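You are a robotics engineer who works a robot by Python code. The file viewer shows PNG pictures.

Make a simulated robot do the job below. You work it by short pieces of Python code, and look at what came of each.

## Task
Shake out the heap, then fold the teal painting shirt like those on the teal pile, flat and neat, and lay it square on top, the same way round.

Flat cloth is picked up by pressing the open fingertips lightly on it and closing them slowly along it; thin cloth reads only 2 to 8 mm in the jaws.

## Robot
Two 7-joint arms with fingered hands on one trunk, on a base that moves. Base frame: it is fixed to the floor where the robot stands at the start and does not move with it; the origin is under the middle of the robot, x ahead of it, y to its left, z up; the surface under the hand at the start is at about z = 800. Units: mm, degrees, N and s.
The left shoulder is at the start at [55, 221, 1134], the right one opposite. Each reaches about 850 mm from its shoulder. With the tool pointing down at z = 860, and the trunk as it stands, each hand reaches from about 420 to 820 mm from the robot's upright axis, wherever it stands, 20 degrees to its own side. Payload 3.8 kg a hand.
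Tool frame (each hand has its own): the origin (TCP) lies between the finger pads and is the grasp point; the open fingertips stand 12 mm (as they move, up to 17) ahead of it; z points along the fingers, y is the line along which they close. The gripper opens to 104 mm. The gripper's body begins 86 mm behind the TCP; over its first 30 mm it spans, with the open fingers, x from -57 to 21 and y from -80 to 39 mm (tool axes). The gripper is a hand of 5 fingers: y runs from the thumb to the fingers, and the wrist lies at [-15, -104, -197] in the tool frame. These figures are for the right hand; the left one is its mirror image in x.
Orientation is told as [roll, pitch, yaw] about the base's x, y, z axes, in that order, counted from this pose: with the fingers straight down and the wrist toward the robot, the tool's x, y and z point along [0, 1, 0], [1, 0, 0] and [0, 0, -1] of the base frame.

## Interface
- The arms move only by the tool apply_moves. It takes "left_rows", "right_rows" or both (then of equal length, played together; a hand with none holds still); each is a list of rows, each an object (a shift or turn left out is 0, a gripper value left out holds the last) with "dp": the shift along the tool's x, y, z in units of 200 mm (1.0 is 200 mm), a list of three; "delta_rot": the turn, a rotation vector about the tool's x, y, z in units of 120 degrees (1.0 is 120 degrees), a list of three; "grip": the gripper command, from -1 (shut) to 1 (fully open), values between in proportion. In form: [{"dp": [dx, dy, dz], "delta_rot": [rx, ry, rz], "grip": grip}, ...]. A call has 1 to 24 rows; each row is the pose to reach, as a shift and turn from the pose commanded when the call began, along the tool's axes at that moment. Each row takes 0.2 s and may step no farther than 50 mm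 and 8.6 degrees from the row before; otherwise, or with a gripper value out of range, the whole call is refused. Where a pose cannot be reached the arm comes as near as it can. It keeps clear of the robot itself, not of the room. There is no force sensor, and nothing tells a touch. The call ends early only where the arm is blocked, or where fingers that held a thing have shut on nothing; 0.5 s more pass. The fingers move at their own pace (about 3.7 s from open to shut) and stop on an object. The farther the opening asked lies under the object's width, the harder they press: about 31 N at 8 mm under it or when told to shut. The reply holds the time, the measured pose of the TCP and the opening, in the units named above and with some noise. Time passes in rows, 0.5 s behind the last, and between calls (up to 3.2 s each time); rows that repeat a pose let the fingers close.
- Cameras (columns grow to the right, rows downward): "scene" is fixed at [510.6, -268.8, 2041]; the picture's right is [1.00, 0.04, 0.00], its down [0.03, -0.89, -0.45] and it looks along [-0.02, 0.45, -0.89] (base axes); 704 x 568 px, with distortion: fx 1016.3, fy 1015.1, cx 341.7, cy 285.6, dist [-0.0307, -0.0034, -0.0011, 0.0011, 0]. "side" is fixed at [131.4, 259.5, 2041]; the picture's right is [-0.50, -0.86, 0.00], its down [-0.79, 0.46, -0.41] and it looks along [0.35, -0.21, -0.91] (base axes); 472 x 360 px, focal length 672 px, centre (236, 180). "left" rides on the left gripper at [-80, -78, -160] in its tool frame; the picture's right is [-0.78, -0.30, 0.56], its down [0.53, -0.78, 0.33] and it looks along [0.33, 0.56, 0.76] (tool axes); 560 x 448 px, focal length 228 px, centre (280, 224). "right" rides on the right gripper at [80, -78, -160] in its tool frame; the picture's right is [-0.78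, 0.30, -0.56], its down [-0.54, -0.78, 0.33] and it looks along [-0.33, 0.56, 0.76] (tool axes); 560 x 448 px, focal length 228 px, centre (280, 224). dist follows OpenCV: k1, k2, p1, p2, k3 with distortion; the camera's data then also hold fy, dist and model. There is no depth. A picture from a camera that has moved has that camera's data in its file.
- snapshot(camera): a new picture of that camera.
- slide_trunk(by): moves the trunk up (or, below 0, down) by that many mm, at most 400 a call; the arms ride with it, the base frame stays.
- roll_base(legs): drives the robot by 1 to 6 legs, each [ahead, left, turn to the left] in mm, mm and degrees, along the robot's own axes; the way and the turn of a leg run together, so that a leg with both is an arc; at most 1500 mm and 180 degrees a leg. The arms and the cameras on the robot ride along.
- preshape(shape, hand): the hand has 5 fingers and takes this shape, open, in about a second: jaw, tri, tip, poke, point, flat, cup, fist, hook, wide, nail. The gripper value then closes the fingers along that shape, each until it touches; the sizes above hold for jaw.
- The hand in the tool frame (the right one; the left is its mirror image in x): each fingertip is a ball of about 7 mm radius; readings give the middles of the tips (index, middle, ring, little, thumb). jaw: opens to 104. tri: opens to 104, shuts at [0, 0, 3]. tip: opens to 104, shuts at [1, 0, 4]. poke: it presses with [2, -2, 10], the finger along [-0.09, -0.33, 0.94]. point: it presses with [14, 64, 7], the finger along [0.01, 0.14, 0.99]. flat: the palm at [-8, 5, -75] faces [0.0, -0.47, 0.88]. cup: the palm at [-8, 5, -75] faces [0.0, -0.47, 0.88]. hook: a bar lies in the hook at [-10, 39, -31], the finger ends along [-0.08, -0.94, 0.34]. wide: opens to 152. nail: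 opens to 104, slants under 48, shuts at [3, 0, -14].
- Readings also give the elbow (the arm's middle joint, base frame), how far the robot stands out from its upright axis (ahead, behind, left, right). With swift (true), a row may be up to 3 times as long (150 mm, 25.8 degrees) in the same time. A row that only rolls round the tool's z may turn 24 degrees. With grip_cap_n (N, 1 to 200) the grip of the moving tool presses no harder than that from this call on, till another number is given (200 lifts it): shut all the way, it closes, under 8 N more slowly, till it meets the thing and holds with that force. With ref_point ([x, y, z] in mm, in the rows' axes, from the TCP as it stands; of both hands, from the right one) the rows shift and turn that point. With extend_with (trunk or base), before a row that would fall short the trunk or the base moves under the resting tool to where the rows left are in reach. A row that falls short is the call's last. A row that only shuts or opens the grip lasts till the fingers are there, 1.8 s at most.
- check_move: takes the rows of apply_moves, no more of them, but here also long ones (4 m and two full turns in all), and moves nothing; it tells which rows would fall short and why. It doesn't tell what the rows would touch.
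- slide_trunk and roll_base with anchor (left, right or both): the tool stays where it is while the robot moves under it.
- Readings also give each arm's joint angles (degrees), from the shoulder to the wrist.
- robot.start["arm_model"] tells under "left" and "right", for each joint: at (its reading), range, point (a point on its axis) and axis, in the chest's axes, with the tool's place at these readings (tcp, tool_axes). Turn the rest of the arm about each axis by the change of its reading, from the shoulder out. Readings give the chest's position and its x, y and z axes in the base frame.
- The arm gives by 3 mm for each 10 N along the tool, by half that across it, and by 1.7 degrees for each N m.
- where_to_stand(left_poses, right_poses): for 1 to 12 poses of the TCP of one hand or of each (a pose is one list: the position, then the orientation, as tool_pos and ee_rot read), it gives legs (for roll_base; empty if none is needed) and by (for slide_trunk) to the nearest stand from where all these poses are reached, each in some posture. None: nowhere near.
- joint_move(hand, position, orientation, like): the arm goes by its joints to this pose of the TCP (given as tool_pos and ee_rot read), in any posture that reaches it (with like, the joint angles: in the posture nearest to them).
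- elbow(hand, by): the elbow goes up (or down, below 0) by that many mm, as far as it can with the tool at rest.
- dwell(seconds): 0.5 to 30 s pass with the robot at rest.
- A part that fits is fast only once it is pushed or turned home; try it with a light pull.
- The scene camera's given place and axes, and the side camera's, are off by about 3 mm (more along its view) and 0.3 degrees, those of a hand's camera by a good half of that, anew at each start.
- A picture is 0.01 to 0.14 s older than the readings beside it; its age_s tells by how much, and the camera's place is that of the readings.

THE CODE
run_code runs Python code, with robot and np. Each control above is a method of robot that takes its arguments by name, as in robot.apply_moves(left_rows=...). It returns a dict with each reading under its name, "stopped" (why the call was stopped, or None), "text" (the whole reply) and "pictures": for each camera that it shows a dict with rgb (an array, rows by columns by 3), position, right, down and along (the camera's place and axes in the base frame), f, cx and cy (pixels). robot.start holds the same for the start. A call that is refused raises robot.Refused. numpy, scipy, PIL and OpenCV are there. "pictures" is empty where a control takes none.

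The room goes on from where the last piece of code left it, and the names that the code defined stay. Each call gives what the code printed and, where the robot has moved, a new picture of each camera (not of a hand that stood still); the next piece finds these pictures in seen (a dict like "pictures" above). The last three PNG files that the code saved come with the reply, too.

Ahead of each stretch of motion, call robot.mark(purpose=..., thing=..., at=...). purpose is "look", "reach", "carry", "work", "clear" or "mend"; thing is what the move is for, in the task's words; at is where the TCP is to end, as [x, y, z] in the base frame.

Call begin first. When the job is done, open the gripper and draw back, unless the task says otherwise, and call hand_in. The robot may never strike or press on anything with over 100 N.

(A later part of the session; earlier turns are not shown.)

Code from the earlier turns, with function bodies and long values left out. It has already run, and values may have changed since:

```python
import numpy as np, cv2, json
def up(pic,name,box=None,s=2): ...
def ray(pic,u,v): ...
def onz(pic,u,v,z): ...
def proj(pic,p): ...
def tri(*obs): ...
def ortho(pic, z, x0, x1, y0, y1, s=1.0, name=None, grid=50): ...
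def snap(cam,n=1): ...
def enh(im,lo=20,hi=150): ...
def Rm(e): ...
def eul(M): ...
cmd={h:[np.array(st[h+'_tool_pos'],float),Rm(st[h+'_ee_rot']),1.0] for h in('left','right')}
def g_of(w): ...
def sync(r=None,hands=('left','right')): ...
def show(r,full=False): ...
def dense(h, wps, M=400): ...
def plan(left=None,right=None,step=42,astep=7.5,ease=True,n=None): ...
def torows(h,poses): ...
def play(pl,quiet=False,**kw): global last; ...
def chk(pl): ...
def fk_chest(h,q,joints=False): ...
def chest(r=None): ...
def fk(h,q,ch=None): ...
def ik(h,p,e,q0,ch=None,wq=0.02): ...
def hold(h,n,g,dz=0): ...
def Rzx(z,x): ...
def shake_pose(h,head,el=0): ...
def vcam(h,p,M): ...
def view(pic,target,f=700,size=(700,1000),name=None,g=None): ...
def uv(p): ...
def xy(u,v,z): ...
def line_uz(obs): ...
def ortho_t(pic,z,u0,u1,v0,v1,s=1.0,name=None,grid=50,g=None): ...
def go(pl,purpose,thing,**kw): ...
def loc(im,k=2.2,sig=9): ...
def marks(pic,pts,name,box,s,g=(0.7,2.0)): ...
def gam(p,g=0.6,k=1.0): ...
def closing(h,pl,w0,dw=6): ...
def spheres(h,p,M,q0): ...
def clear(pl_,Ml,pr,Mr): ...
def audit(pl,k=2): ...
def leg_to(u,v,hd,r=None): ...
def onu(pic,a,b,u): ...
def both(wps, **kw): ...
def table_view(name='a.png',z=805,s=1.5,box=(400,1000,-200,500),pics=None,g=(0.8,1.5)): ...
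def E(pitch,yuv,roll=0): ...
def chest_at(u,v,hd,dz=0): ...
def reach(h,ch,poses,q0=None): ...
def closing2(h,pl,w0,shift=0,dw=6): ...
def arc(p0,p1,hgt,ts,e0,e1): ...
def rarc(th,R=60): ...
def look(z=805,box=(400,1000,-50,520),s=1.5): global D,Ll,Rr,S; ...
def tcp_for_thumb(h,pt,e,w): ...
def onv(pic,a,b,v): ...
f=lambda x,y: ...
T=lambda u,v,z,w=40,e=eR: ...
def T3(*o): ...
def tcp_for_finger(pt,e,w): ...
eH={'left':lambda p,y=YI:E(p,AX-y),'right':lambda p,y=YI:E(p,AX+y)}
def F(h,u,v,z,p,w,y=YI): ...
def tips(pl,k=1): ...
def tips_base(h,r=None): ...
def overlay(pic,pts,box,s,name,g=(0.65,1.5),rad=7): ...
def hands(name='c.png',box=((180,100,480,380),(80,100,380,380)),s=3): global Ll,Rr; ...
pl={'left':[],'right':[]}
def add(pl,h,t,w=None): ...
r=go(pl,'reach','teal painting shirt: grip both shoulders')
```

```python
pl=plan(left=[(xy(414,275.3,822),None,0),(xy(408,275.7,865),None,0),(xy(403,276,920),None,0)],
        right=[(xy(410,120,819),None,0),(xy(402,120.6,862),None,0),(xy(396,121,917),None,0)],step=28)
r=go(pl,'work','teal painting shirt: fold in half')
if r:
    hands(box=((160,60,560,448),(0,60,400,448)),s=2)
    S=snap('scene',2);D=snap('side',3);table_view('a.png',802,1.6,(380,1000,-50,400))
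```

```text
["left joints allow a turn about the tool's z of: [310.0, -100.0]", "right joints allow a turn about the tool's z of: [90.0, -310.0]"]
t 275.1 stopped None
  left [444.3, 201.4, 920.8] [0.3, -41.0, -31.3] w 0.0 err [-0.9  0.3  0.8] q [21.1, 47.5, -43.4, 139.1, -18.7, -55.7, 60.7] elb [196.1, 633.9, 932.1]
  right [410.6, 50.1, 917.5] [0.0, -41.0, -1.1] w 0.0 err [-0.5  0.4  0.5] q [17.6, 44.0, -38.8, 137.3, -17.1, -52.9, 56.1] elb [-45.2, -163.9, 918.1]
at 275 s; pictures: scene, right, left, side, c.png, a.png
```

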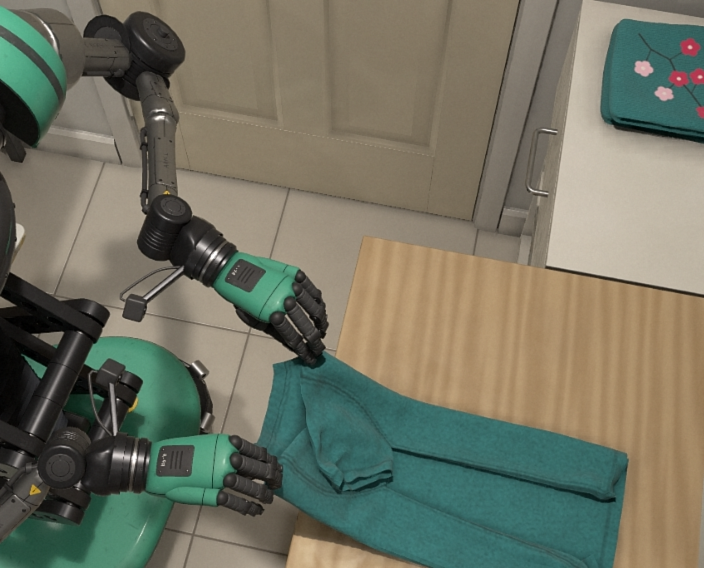

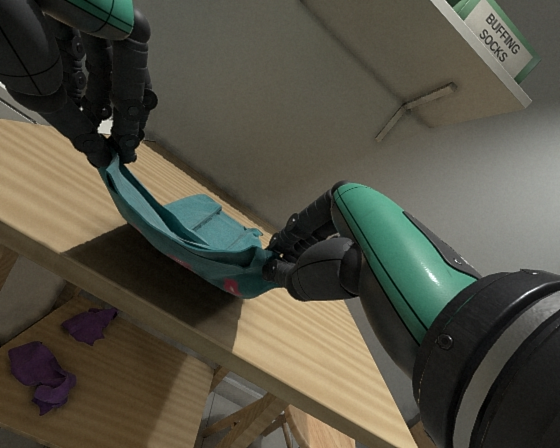

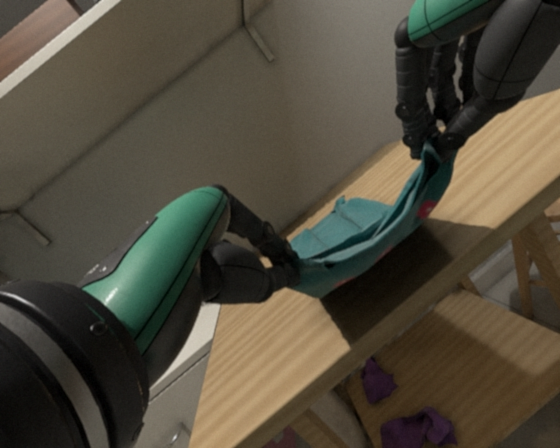

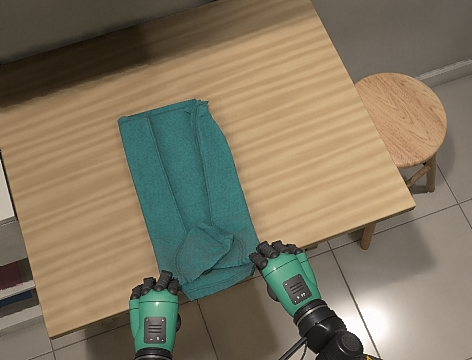

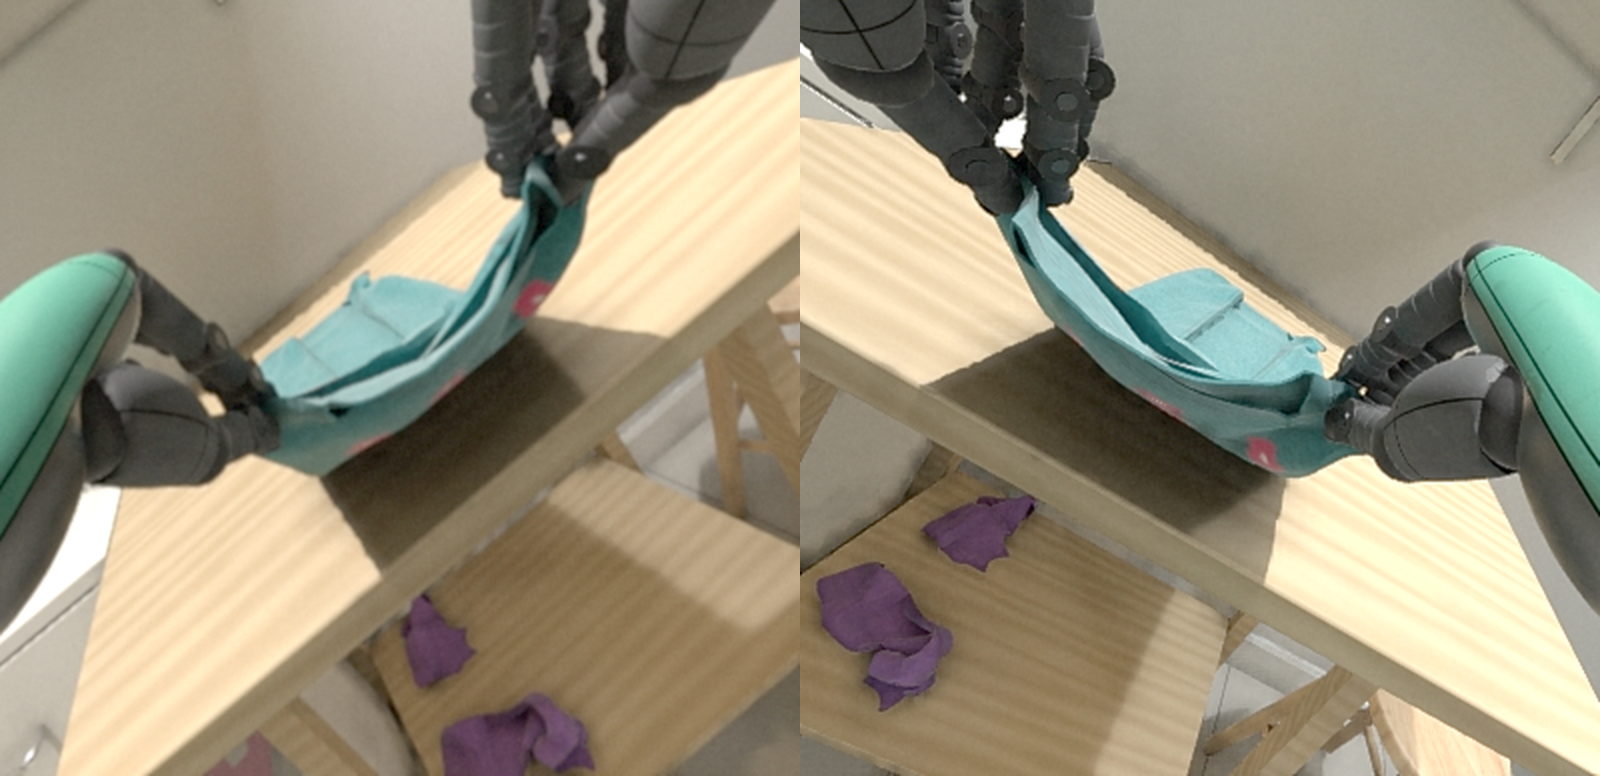

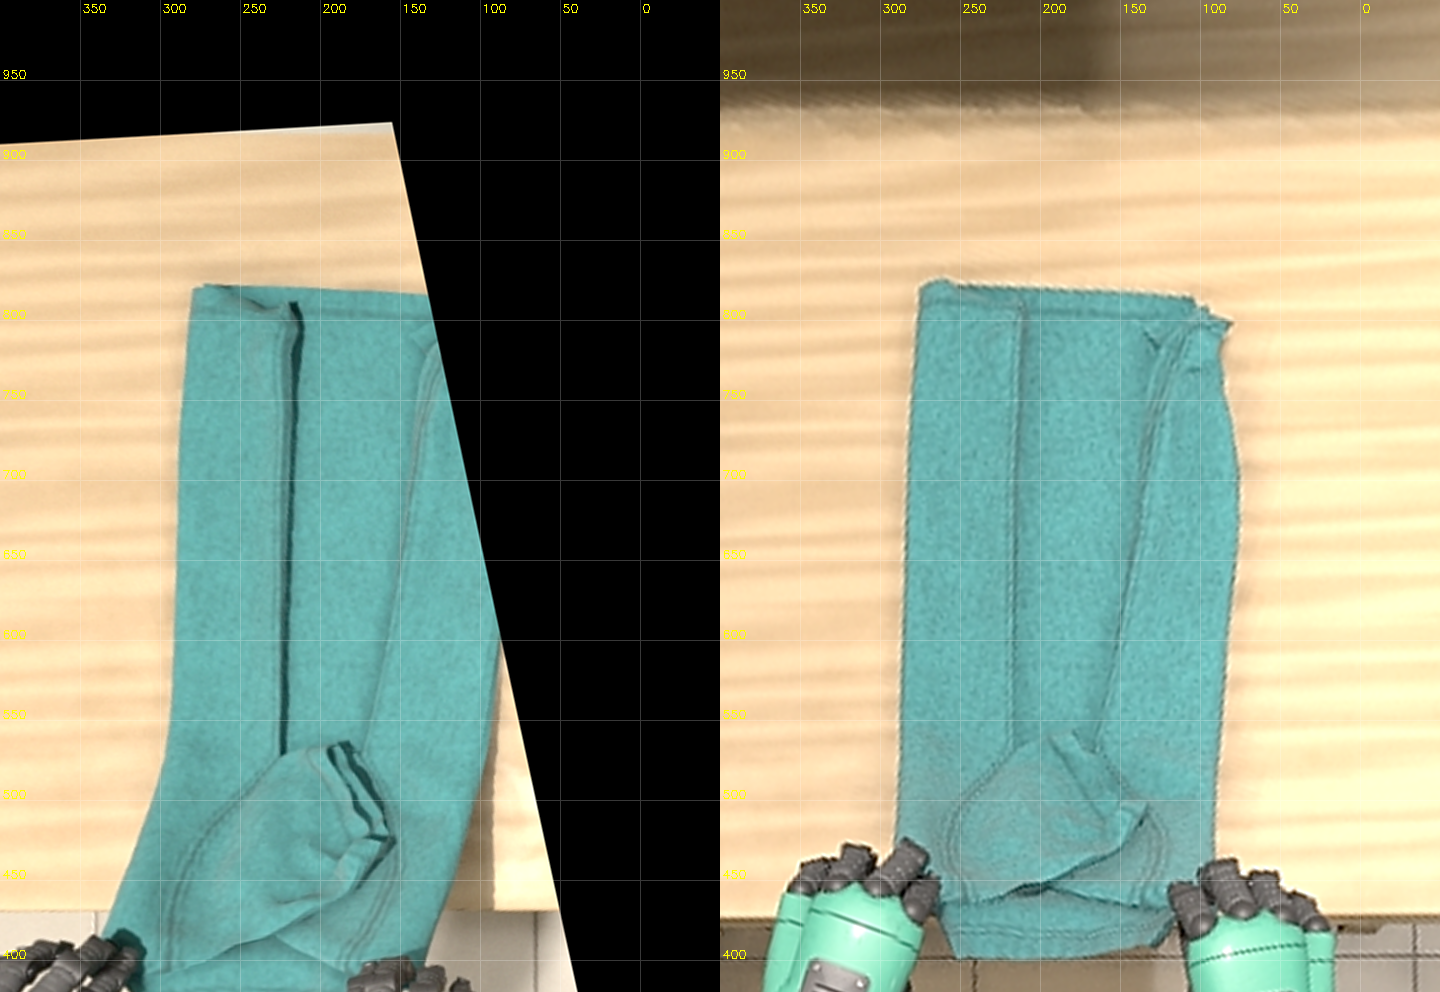

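```python
pl=plan(left=[(xy(399,277,1010),eH['left'](-38),0),(xy(398,277.5,1112),eH['left'](-34),0)],
        right=[(xy(393,120.5,1007),eH['right'](-38),0),(xy(393,120,1109),eH['right'](-34),0)],step=32)
r=go(pl,'work','teal painting shirt: fold in half')
if r:
    hands(box=((160,60,560,448),(0,60,400,448)),s=2)
    S=snap('scene',2);D=snap('side',3);table_view('a.png',802,1.6,(330,900,-50,400))
```

```text
NOT RUN left hand would fall short: row 3, 4, 5, 6, 7, 8 (row 3: joint 4 at its end (1 is at the shoulder); short by 10.0 mm and 0.0 degrees; another posture of the arm reaches the last pose; with extend_with the robot looks for a place from which the rows are in reach)
left fingertips at the last pose, as now bent (base frame): [[443.0, 193.0, 1112.0], [450.0, 204.0, 1112.0], [453.0, 227.0, 1111.0], [456.0, 242.0, 1123.0], [435.0, 204.0, 1104.0]]
right fingertips at the last pose, as now bent (base frame): [[416.0, 57.0, 1109.0], [415.0, 40.0, 1107.0], [407.0, 23.0, 1109.0], [401.0, 7.0, 1120.0], [404.0, 51.0, 1104.0]]
at 275 s; pictures: scene, side
```

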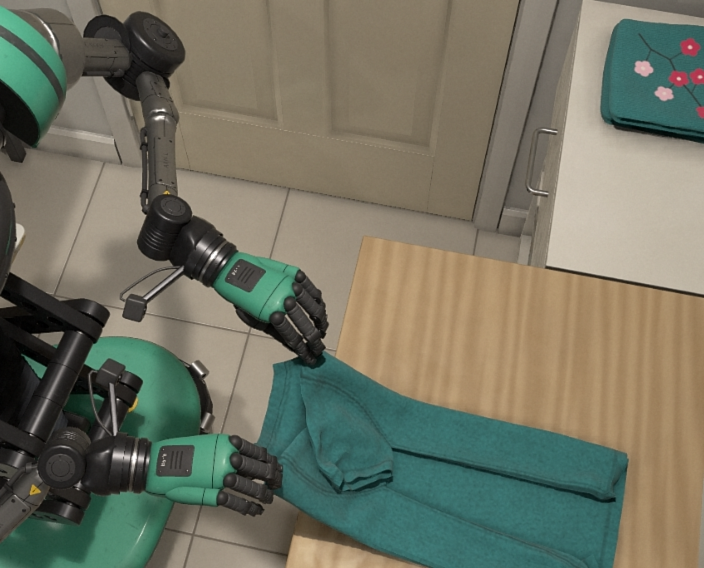

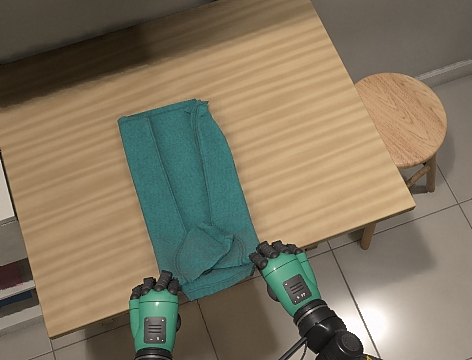

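```python
def test(pl):
    n=len(next(iter(pl.values())));idx=np.unique(np.linspace(0,n-1,min(n,24)).round().astype(int))
    r=robot.check_move(**{h+'_rows':torows(h,[ps[i] for i in idx]) for h,ps in pl.items()});return r['text'].split('\n')[0][:400]
def two(wps,**kw):
    # (u, vc, z, pitch, yaw_in, w, half, du, dz)
    return plan(left=[(xy(u+du,vc+hs,z+1.5),eH['left'](p,y),w) for u,vc,z,p,y,w,hs,du in wps],
                right=[(xy(u-du,vc-hs,z-1.5),eH['right'](p,y),w) for u,vc,z,p,y,w,hs,du in wps],**kw)
for p1,p2,uu,y in[(-28,-24,400,16),(-24,-20,402,18),(-28,-26,412,16)]:
    pl=two([(uu,198.5,985,p1,y,0,78.3,3),(uu,198.5,1050,p2,y,0,78.5,2.5),(uu,198.5,1115,p2,y,0,78.5,2.5)],step=32)
    print(p1,p2,uu,test(pl));audit(pl,9)
```

```text
-28 -24 400 every row is in reach
[403.  276.2 934. ] [396.3 120.8 931. ] sep 156 (25, (6, 6), 0.0, 0.0)
[ 402.5  277.  1116.5] [ 397.5  120.  1113.5] sep 157 (18, (6, 6), 0.1, 0.1)
-24 -20 402 every row is in reach
[403.6 276.2 932.5] [396.8 120.8 929.5] sep 156 (27, (6, 6), 0.0, 0.0)
[ 404.5  277.  1116.5] [ 399.5  120.  1113.5] sep 157 (23, (6, 6), 0.1, 0.1)
-28 -26 412 every row is in reach
[406.7 276.2 933.6] [399.9 120.8 930.6] sep 156 (25, (6, 6), 0.0, 0.0)
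[ 414.5  277.  1116.5] [ 409.5  120.  1113.5] sep 157 (20, (6, 6), 0.1, 0.1)
at 275 s; pictures: scene, side
```

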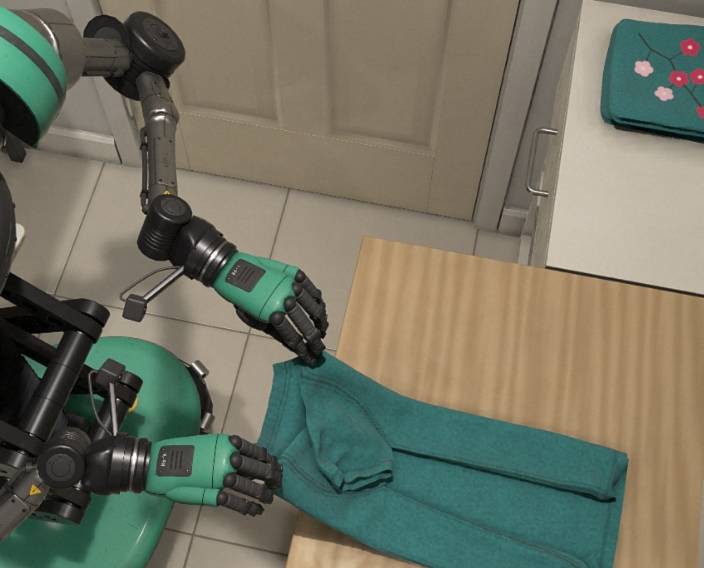

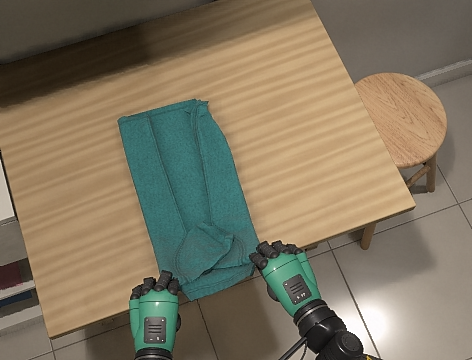

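```python
pl=two([(400,198.5,985,-28,16,0,78.3,3),(400,198.5,1050,-24,16,0,78.5,2.5),(400,198.5,1108,-24,16,0,78.5,2.5)],step=32)
r=go(pl,'work','teal painting shirt: fold in half')
if r:
    hands(box=((160,60,560,448),(0,60,400,448)),s=2)
    S=snap('scene',2);D=snap('side',3);table_view('a.png',802,1.6,(330,900,-50,400))
```

```text
["left joints allow a turn about the tool's z of: [230.0, -110.0]", "right joints allow a turn about the tool's z of: [30.0, -220.0]"]
t 277.1 stopped None
  left [444.3, 201.9, 1110.9] [0.0, -24.0, -32.1] w 0.0 err [-0.5 -0.2  1.4] q [64.3, 32.3, -31.6, 134.7, 35.5, -99.7, 42.0] elb [332.0, 534.1, 1011.1]
  right [411.8, 48.8, 1107.2] [-0.1, -24.1, 0.0] w 0.0 err [-0.6  0.4  0.7] q [62.0, 30.7, -30.0, 133.1, 33.5, -98.7, 38.8] elb [130.1, -158.9, 1000.1]
at 278 s; pictures: scene, right, left, side, c.png, a.png
```

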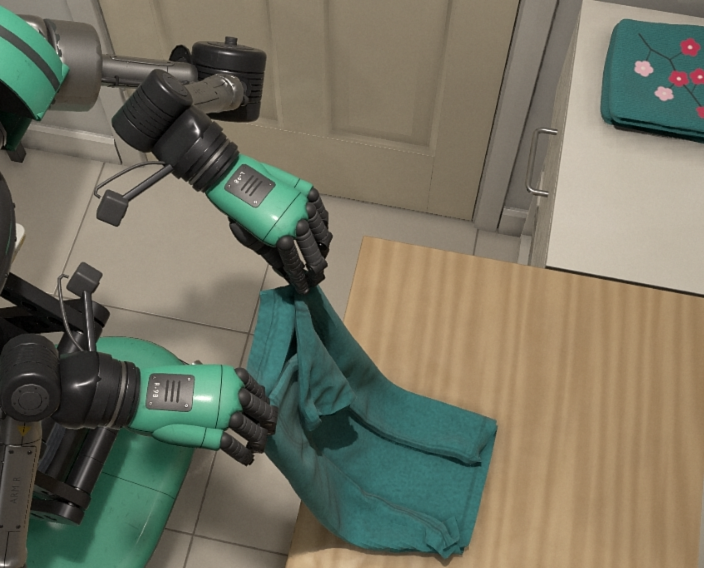

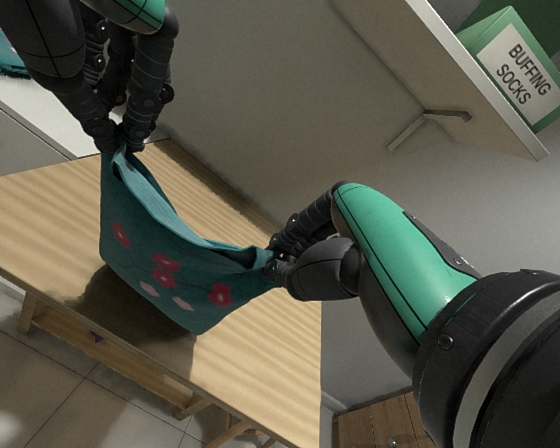

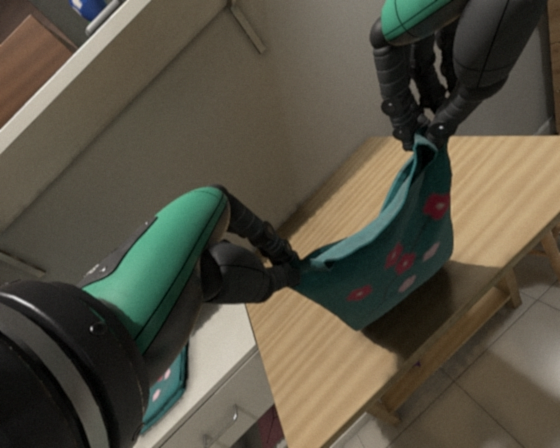

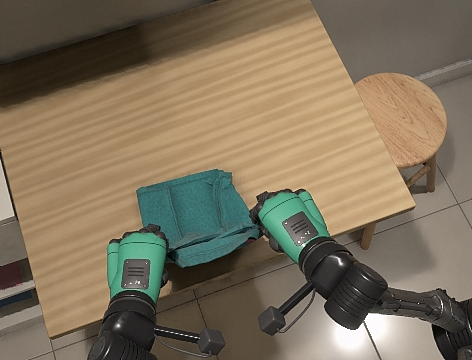

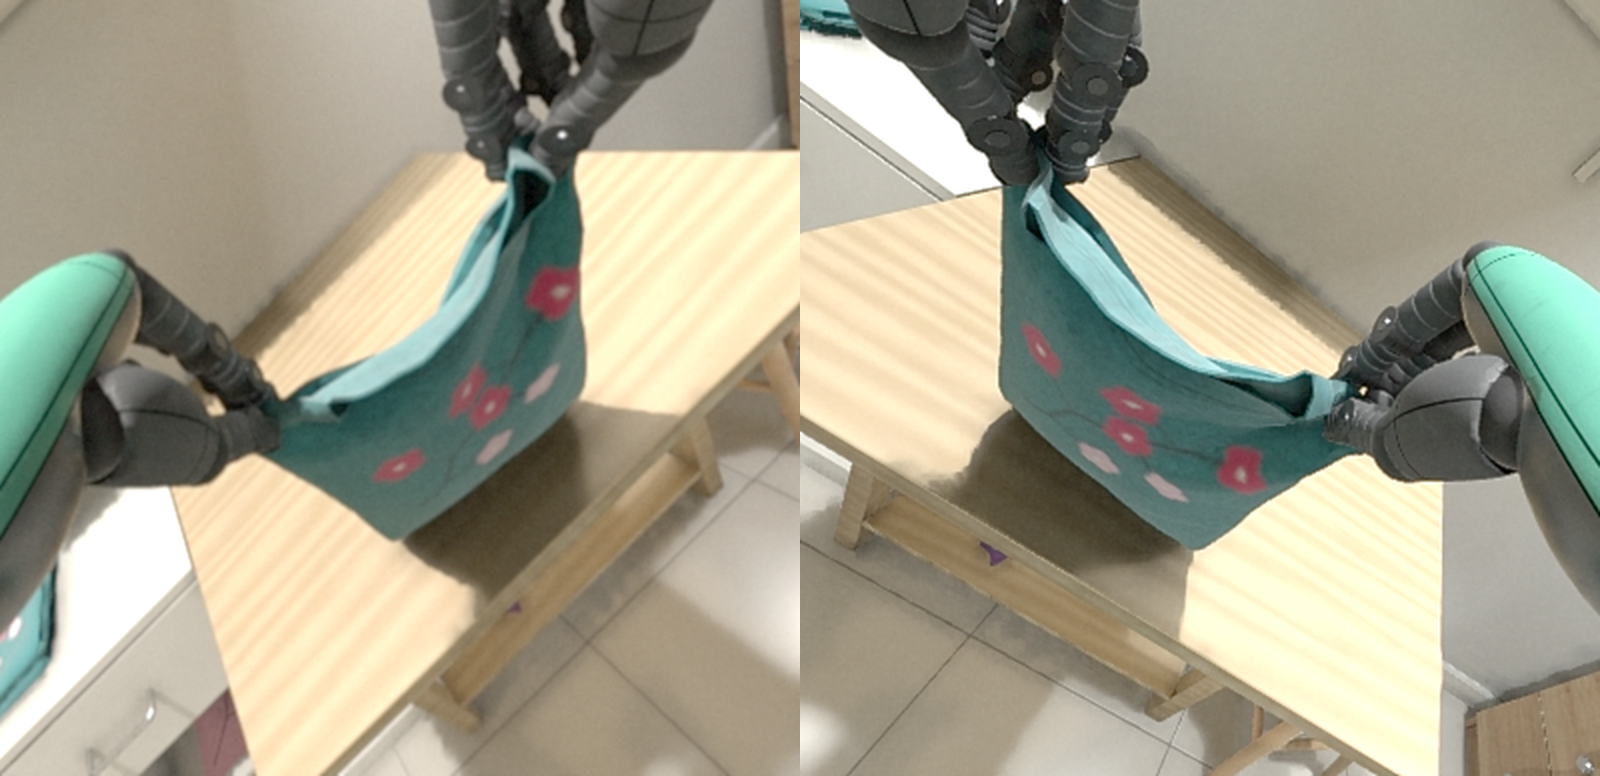

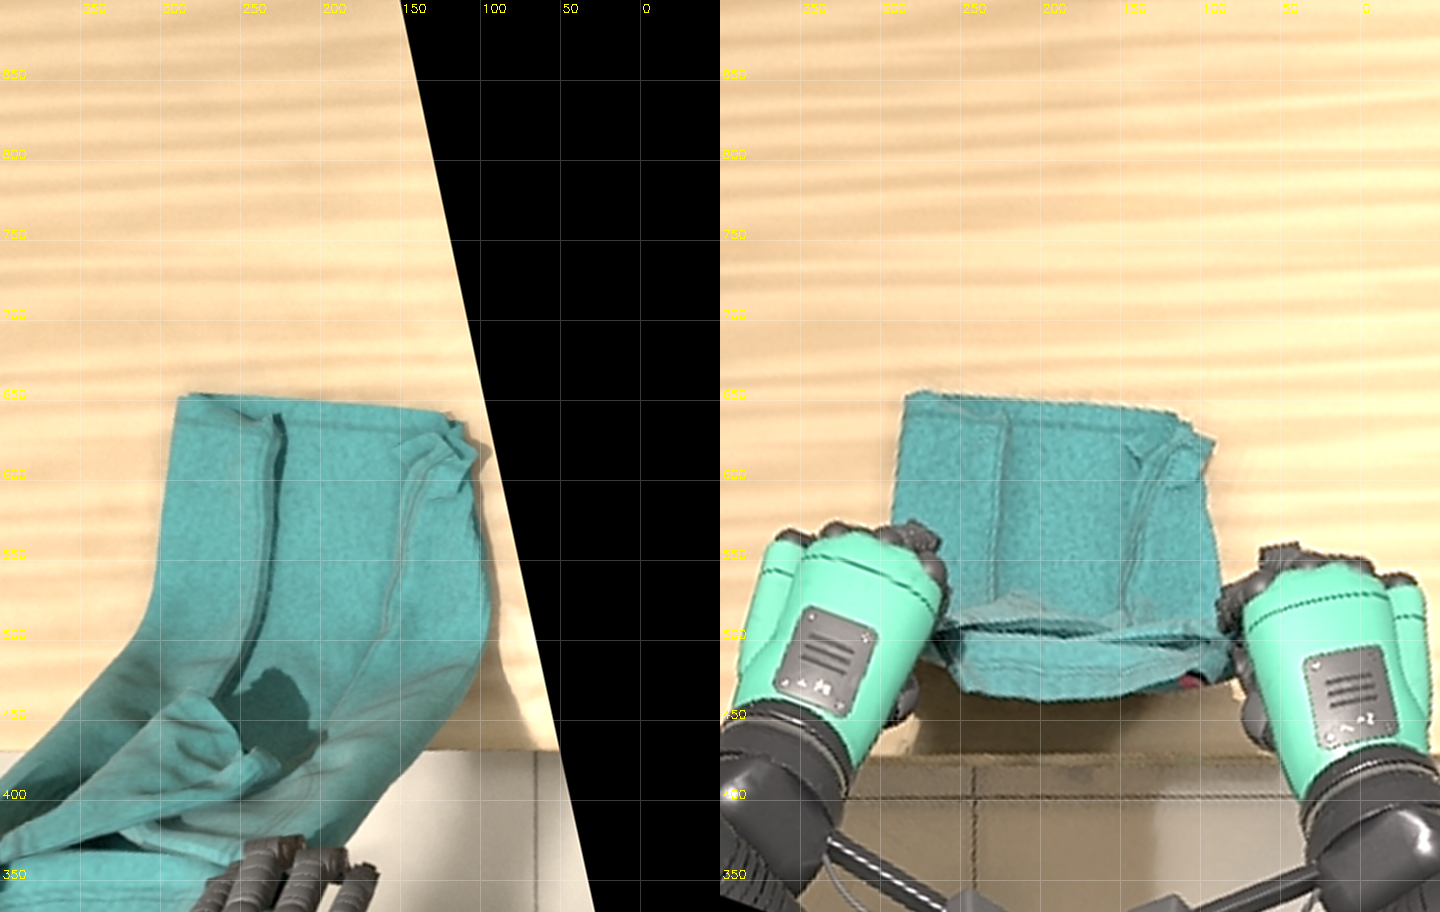

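```python
pl=two([(399,198.5,1120,-24,16,0,78.5,2.5),(399,198.5,1075,-24,16,0,78.5,2.5),(407,198,1028,-23,17,0,78.5,3),(442,196,988,-20,18,0,78.5,4),(485,193.5,953,-17,19,0,78.5,5),(520,191.5,923,-14,20,0,78.5,6)],step=26)
audit(pl,5)
r=go(pl,'work','teal painting shirt: fold in half')
if r:
    hands(box=((160,60,560,448),(0,60,400,448)),s=2)
    S=snap('scene',3);D=snap('side',3);table_view('a.png',802,1.8,(330,720,0,400))
    up(gam(S,0.6,1.6),'b.png',(250,330,520,568),4)
```

```text
[ 401.5  277.  1121.4] [ 396.5  120.  1118.4] sep 157 (18, (6, 6), 0.0, 0.0)
[ 425.1  275.7 1008.3] [ 418.2  118.7 1005.3] sep 157 (23, (6, 6), 0.0, 0.0)
[516.9 270.5 932.2] [505.4 113.5 929.2] sep 157 (24, (6, 6), 0.0, 0.0)
[526.  270.  924.5] [514.  113.  921.5] sep 157 (24, (6, 6), 0.0, 0.0)
["left joints allow a turn about the tool's z of: [180.0, -80.0]", "right joints allow a turn about the tool's z of: [100.0, -150.0]"]
t 280.5 stopped None
  left [564.9, 172.9, 926.0] [0.0, -14.0, -36.1] w 0.0 err [-0.3 -0.7  1.5] q [52.9, 32.0, -40.9, 105.8, 32.0, -69.9, 27.5] elb [301.8, 537.0, 966.0]
  right [525.2, 21.8, 921.5] [0.1, -14.1, 3.9] w 0.0 err [-0.7  0.7  0. ] q [51.3, 28.6, -39.1, 104.4, 29.5, -70.5, 25.7] elb [108.0, -138.8, 955.0]
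at 283 s; pictures: scene, right, left, side, c.png, a.png, b.png
```

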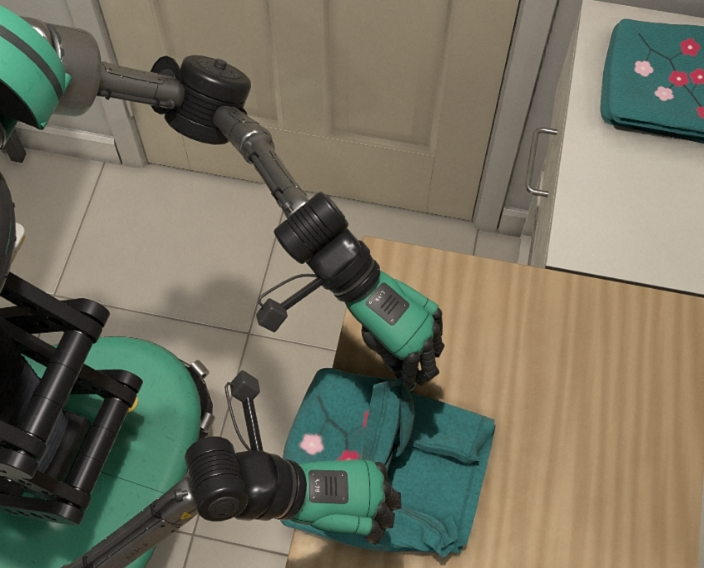

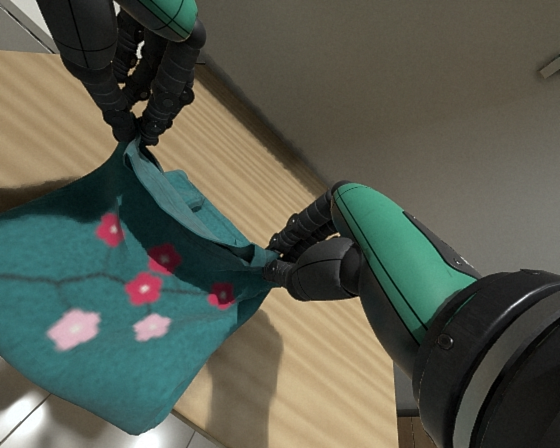

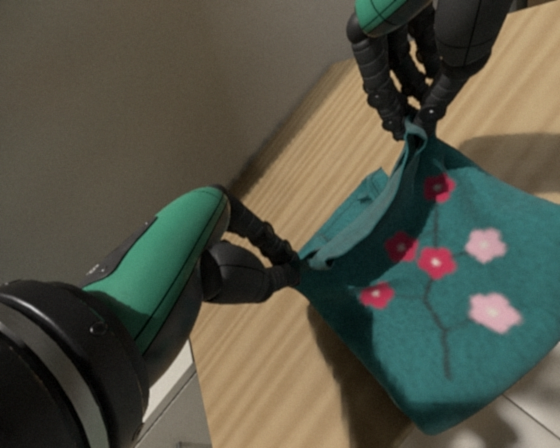

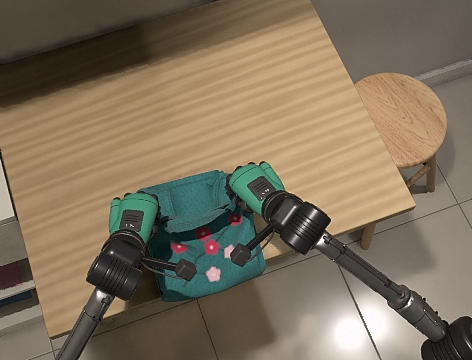

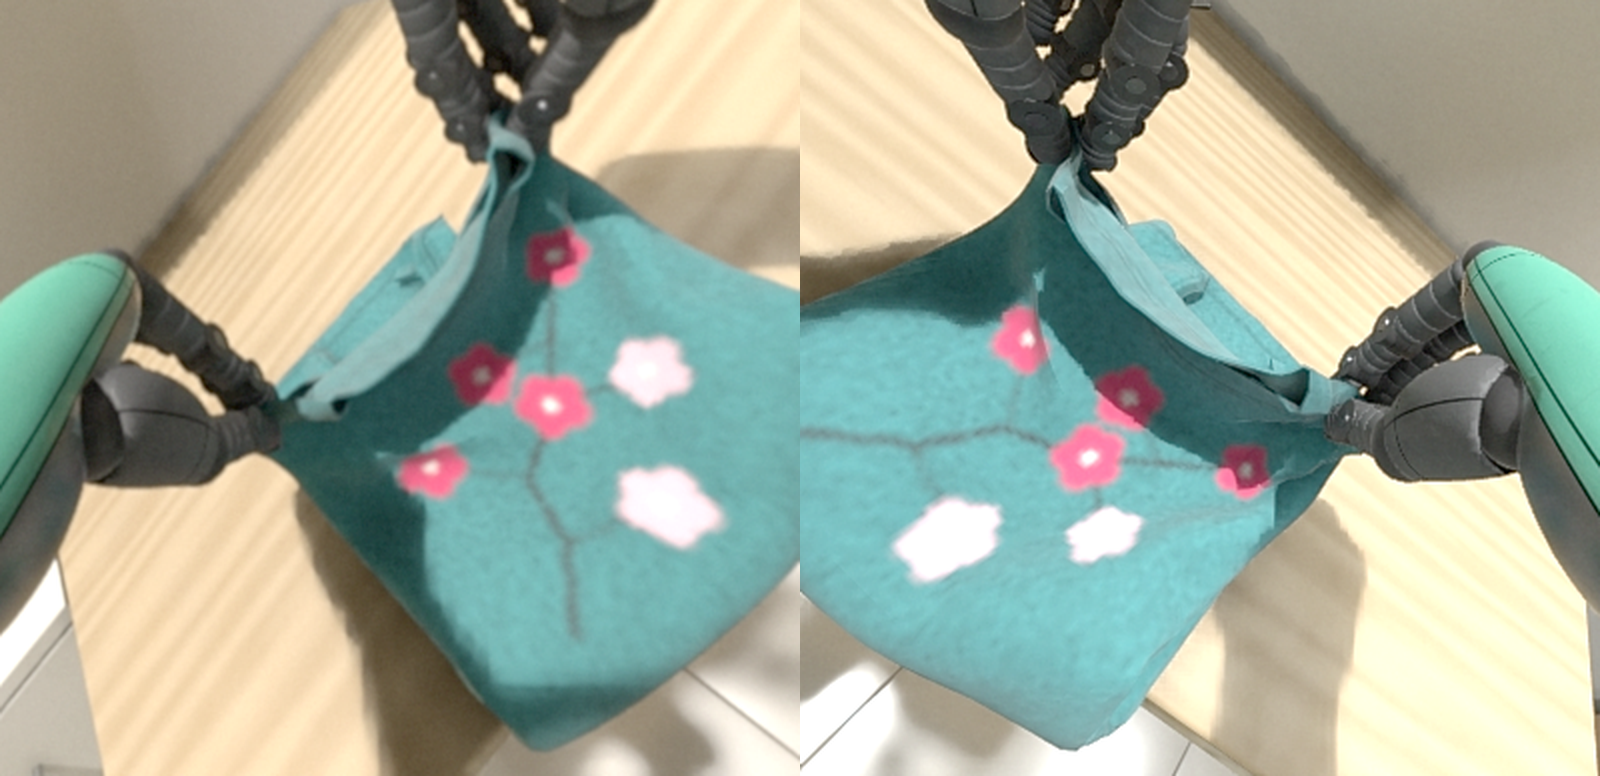

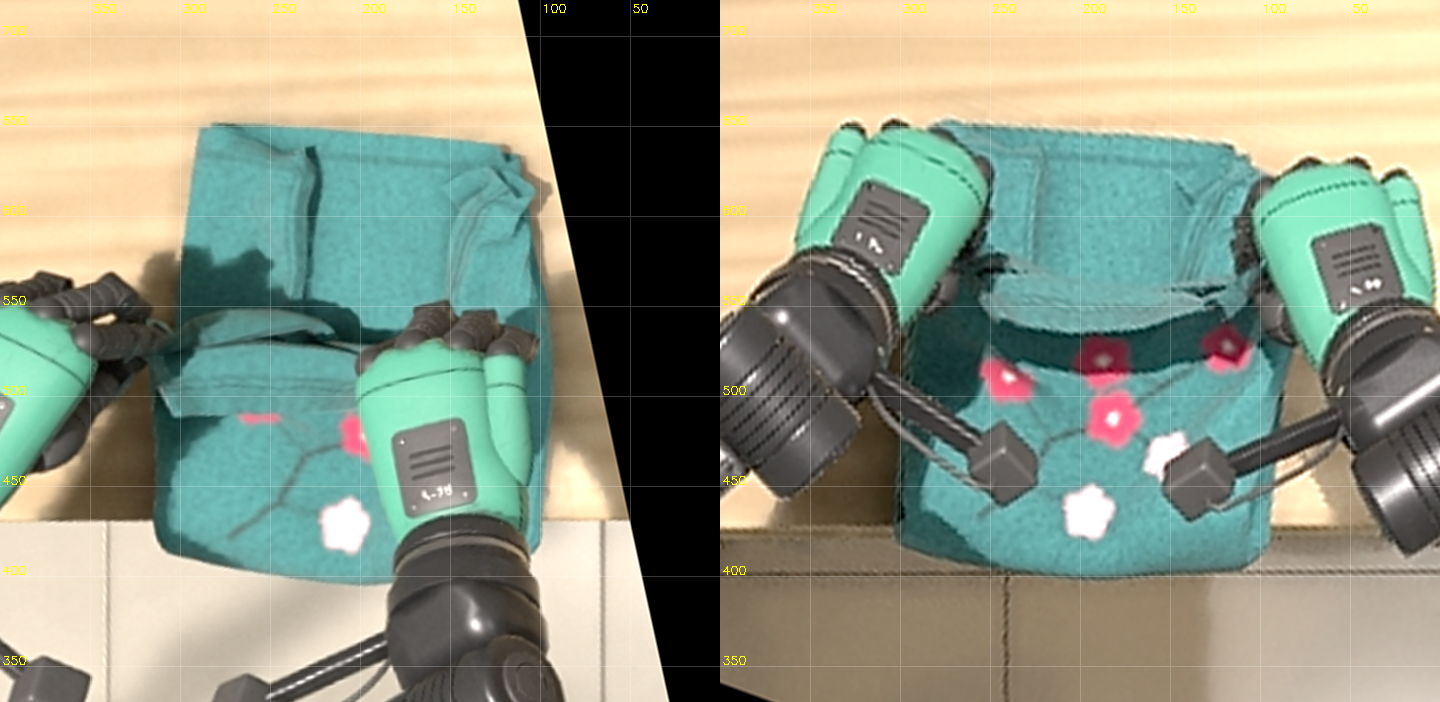

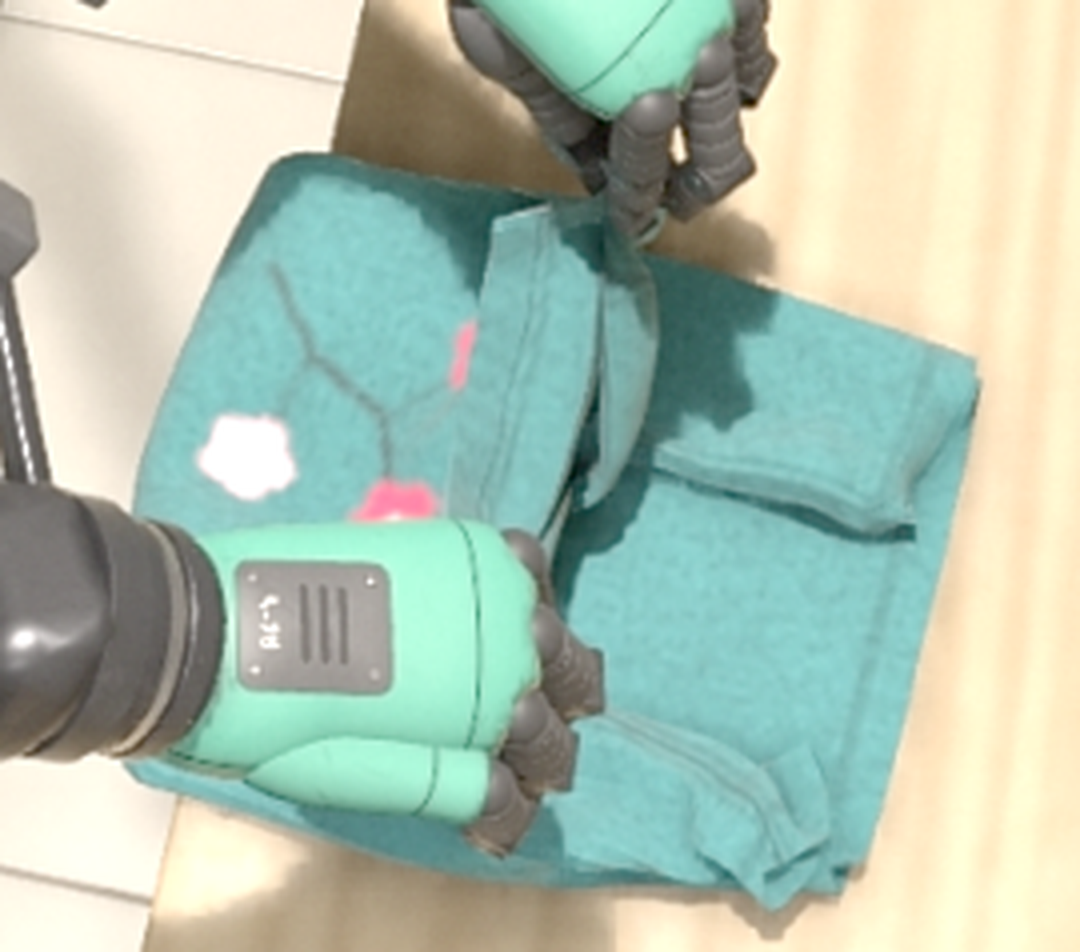

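```python
def st(wps,**kw):
    # (u,vc,z,pitchL,pitchR,yaw_in,w,half,du)
    return plan(left=[(xy(u+du,vc+hs,z+1.5),eH['left'](pL,y),w) for u,vc,z,pL,pR,y,w,hs,du in wps],
                right=[(xy(u-du,vc-hs,z-1.5),eH['right'](pR,y),w) for u,vc,z,pL,pR,y,w,hs,du in wps],**kw)
pl=st([(552,190,893,-5,-14,19,0,79,6.5),(578,188.5,862,3,-13,15,0,79.5,7),(594,187.5,830,8,-12,12,0,79.5,7)],step=20)
audit(pl,2);print(test(pl))
r=go(pl,'work','teal painting shirt: fold in half')
if r:
    hands(box=((160,60,560,448),(0,60,400,448)),s=2)
    S=snap('scene',3);D=snap('side',3);table_view('a.png',812,1.8,(330,720,0,400))
    up(gam(S,0.6,1.6),'b.png',(250,330,520,568),4)
```

```text
[532.6 269.8 919. ] [520.4 112.6 916. ] sep 158 (22, (6, 6), 0.0, 0.0)
[557.8 269.  895.3] [544.8 111.  892.3] sep 159 (17, (6, 6), 0.0, 0.0)
[580.8 268.2 869.5] [566.9 109.3 866.5] sep 160 (10, (6, 6), 0.1, 0.0)
[597.8 267.2 839.5] [583.7 108.2 836.5] sep 160 (9, (6, 6), 0.1, 0.0)
[601.  267.  831.5] [587.  108.  828.5] sep 160 (9, (6, 6), 0.1, 0.0)
every row is in reach
["left joints allow a turn about the tool's z of: [50.0, -60.0]", "right joints allow a turn about the tool's z of: [90.0, -80.0]"]
t 289.0 stopped None
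  left [638.2, 157.1, 833.5] [0.0, 8.1, -28.1] w 0.0 err [-0.3 -0.4  2. ] q [68.0, 12.3, -46.2, 58.6, 36.1, -72.9, 18.5] elb [336.9, 425.9, 1005.0]
  right [596.6, 3.6, 829.5] [0.2, -12.2, -4.1] w 0.0 err [-0.2  0.2  1. ] q [53.2, 17.8, -42.5, 78.6, 19.7, -58.1, 27.6] elb [140.1, -92.9, 948.0]
at 292 s; pictures: scene, right, left, side, c.png, a.png, b.png
```

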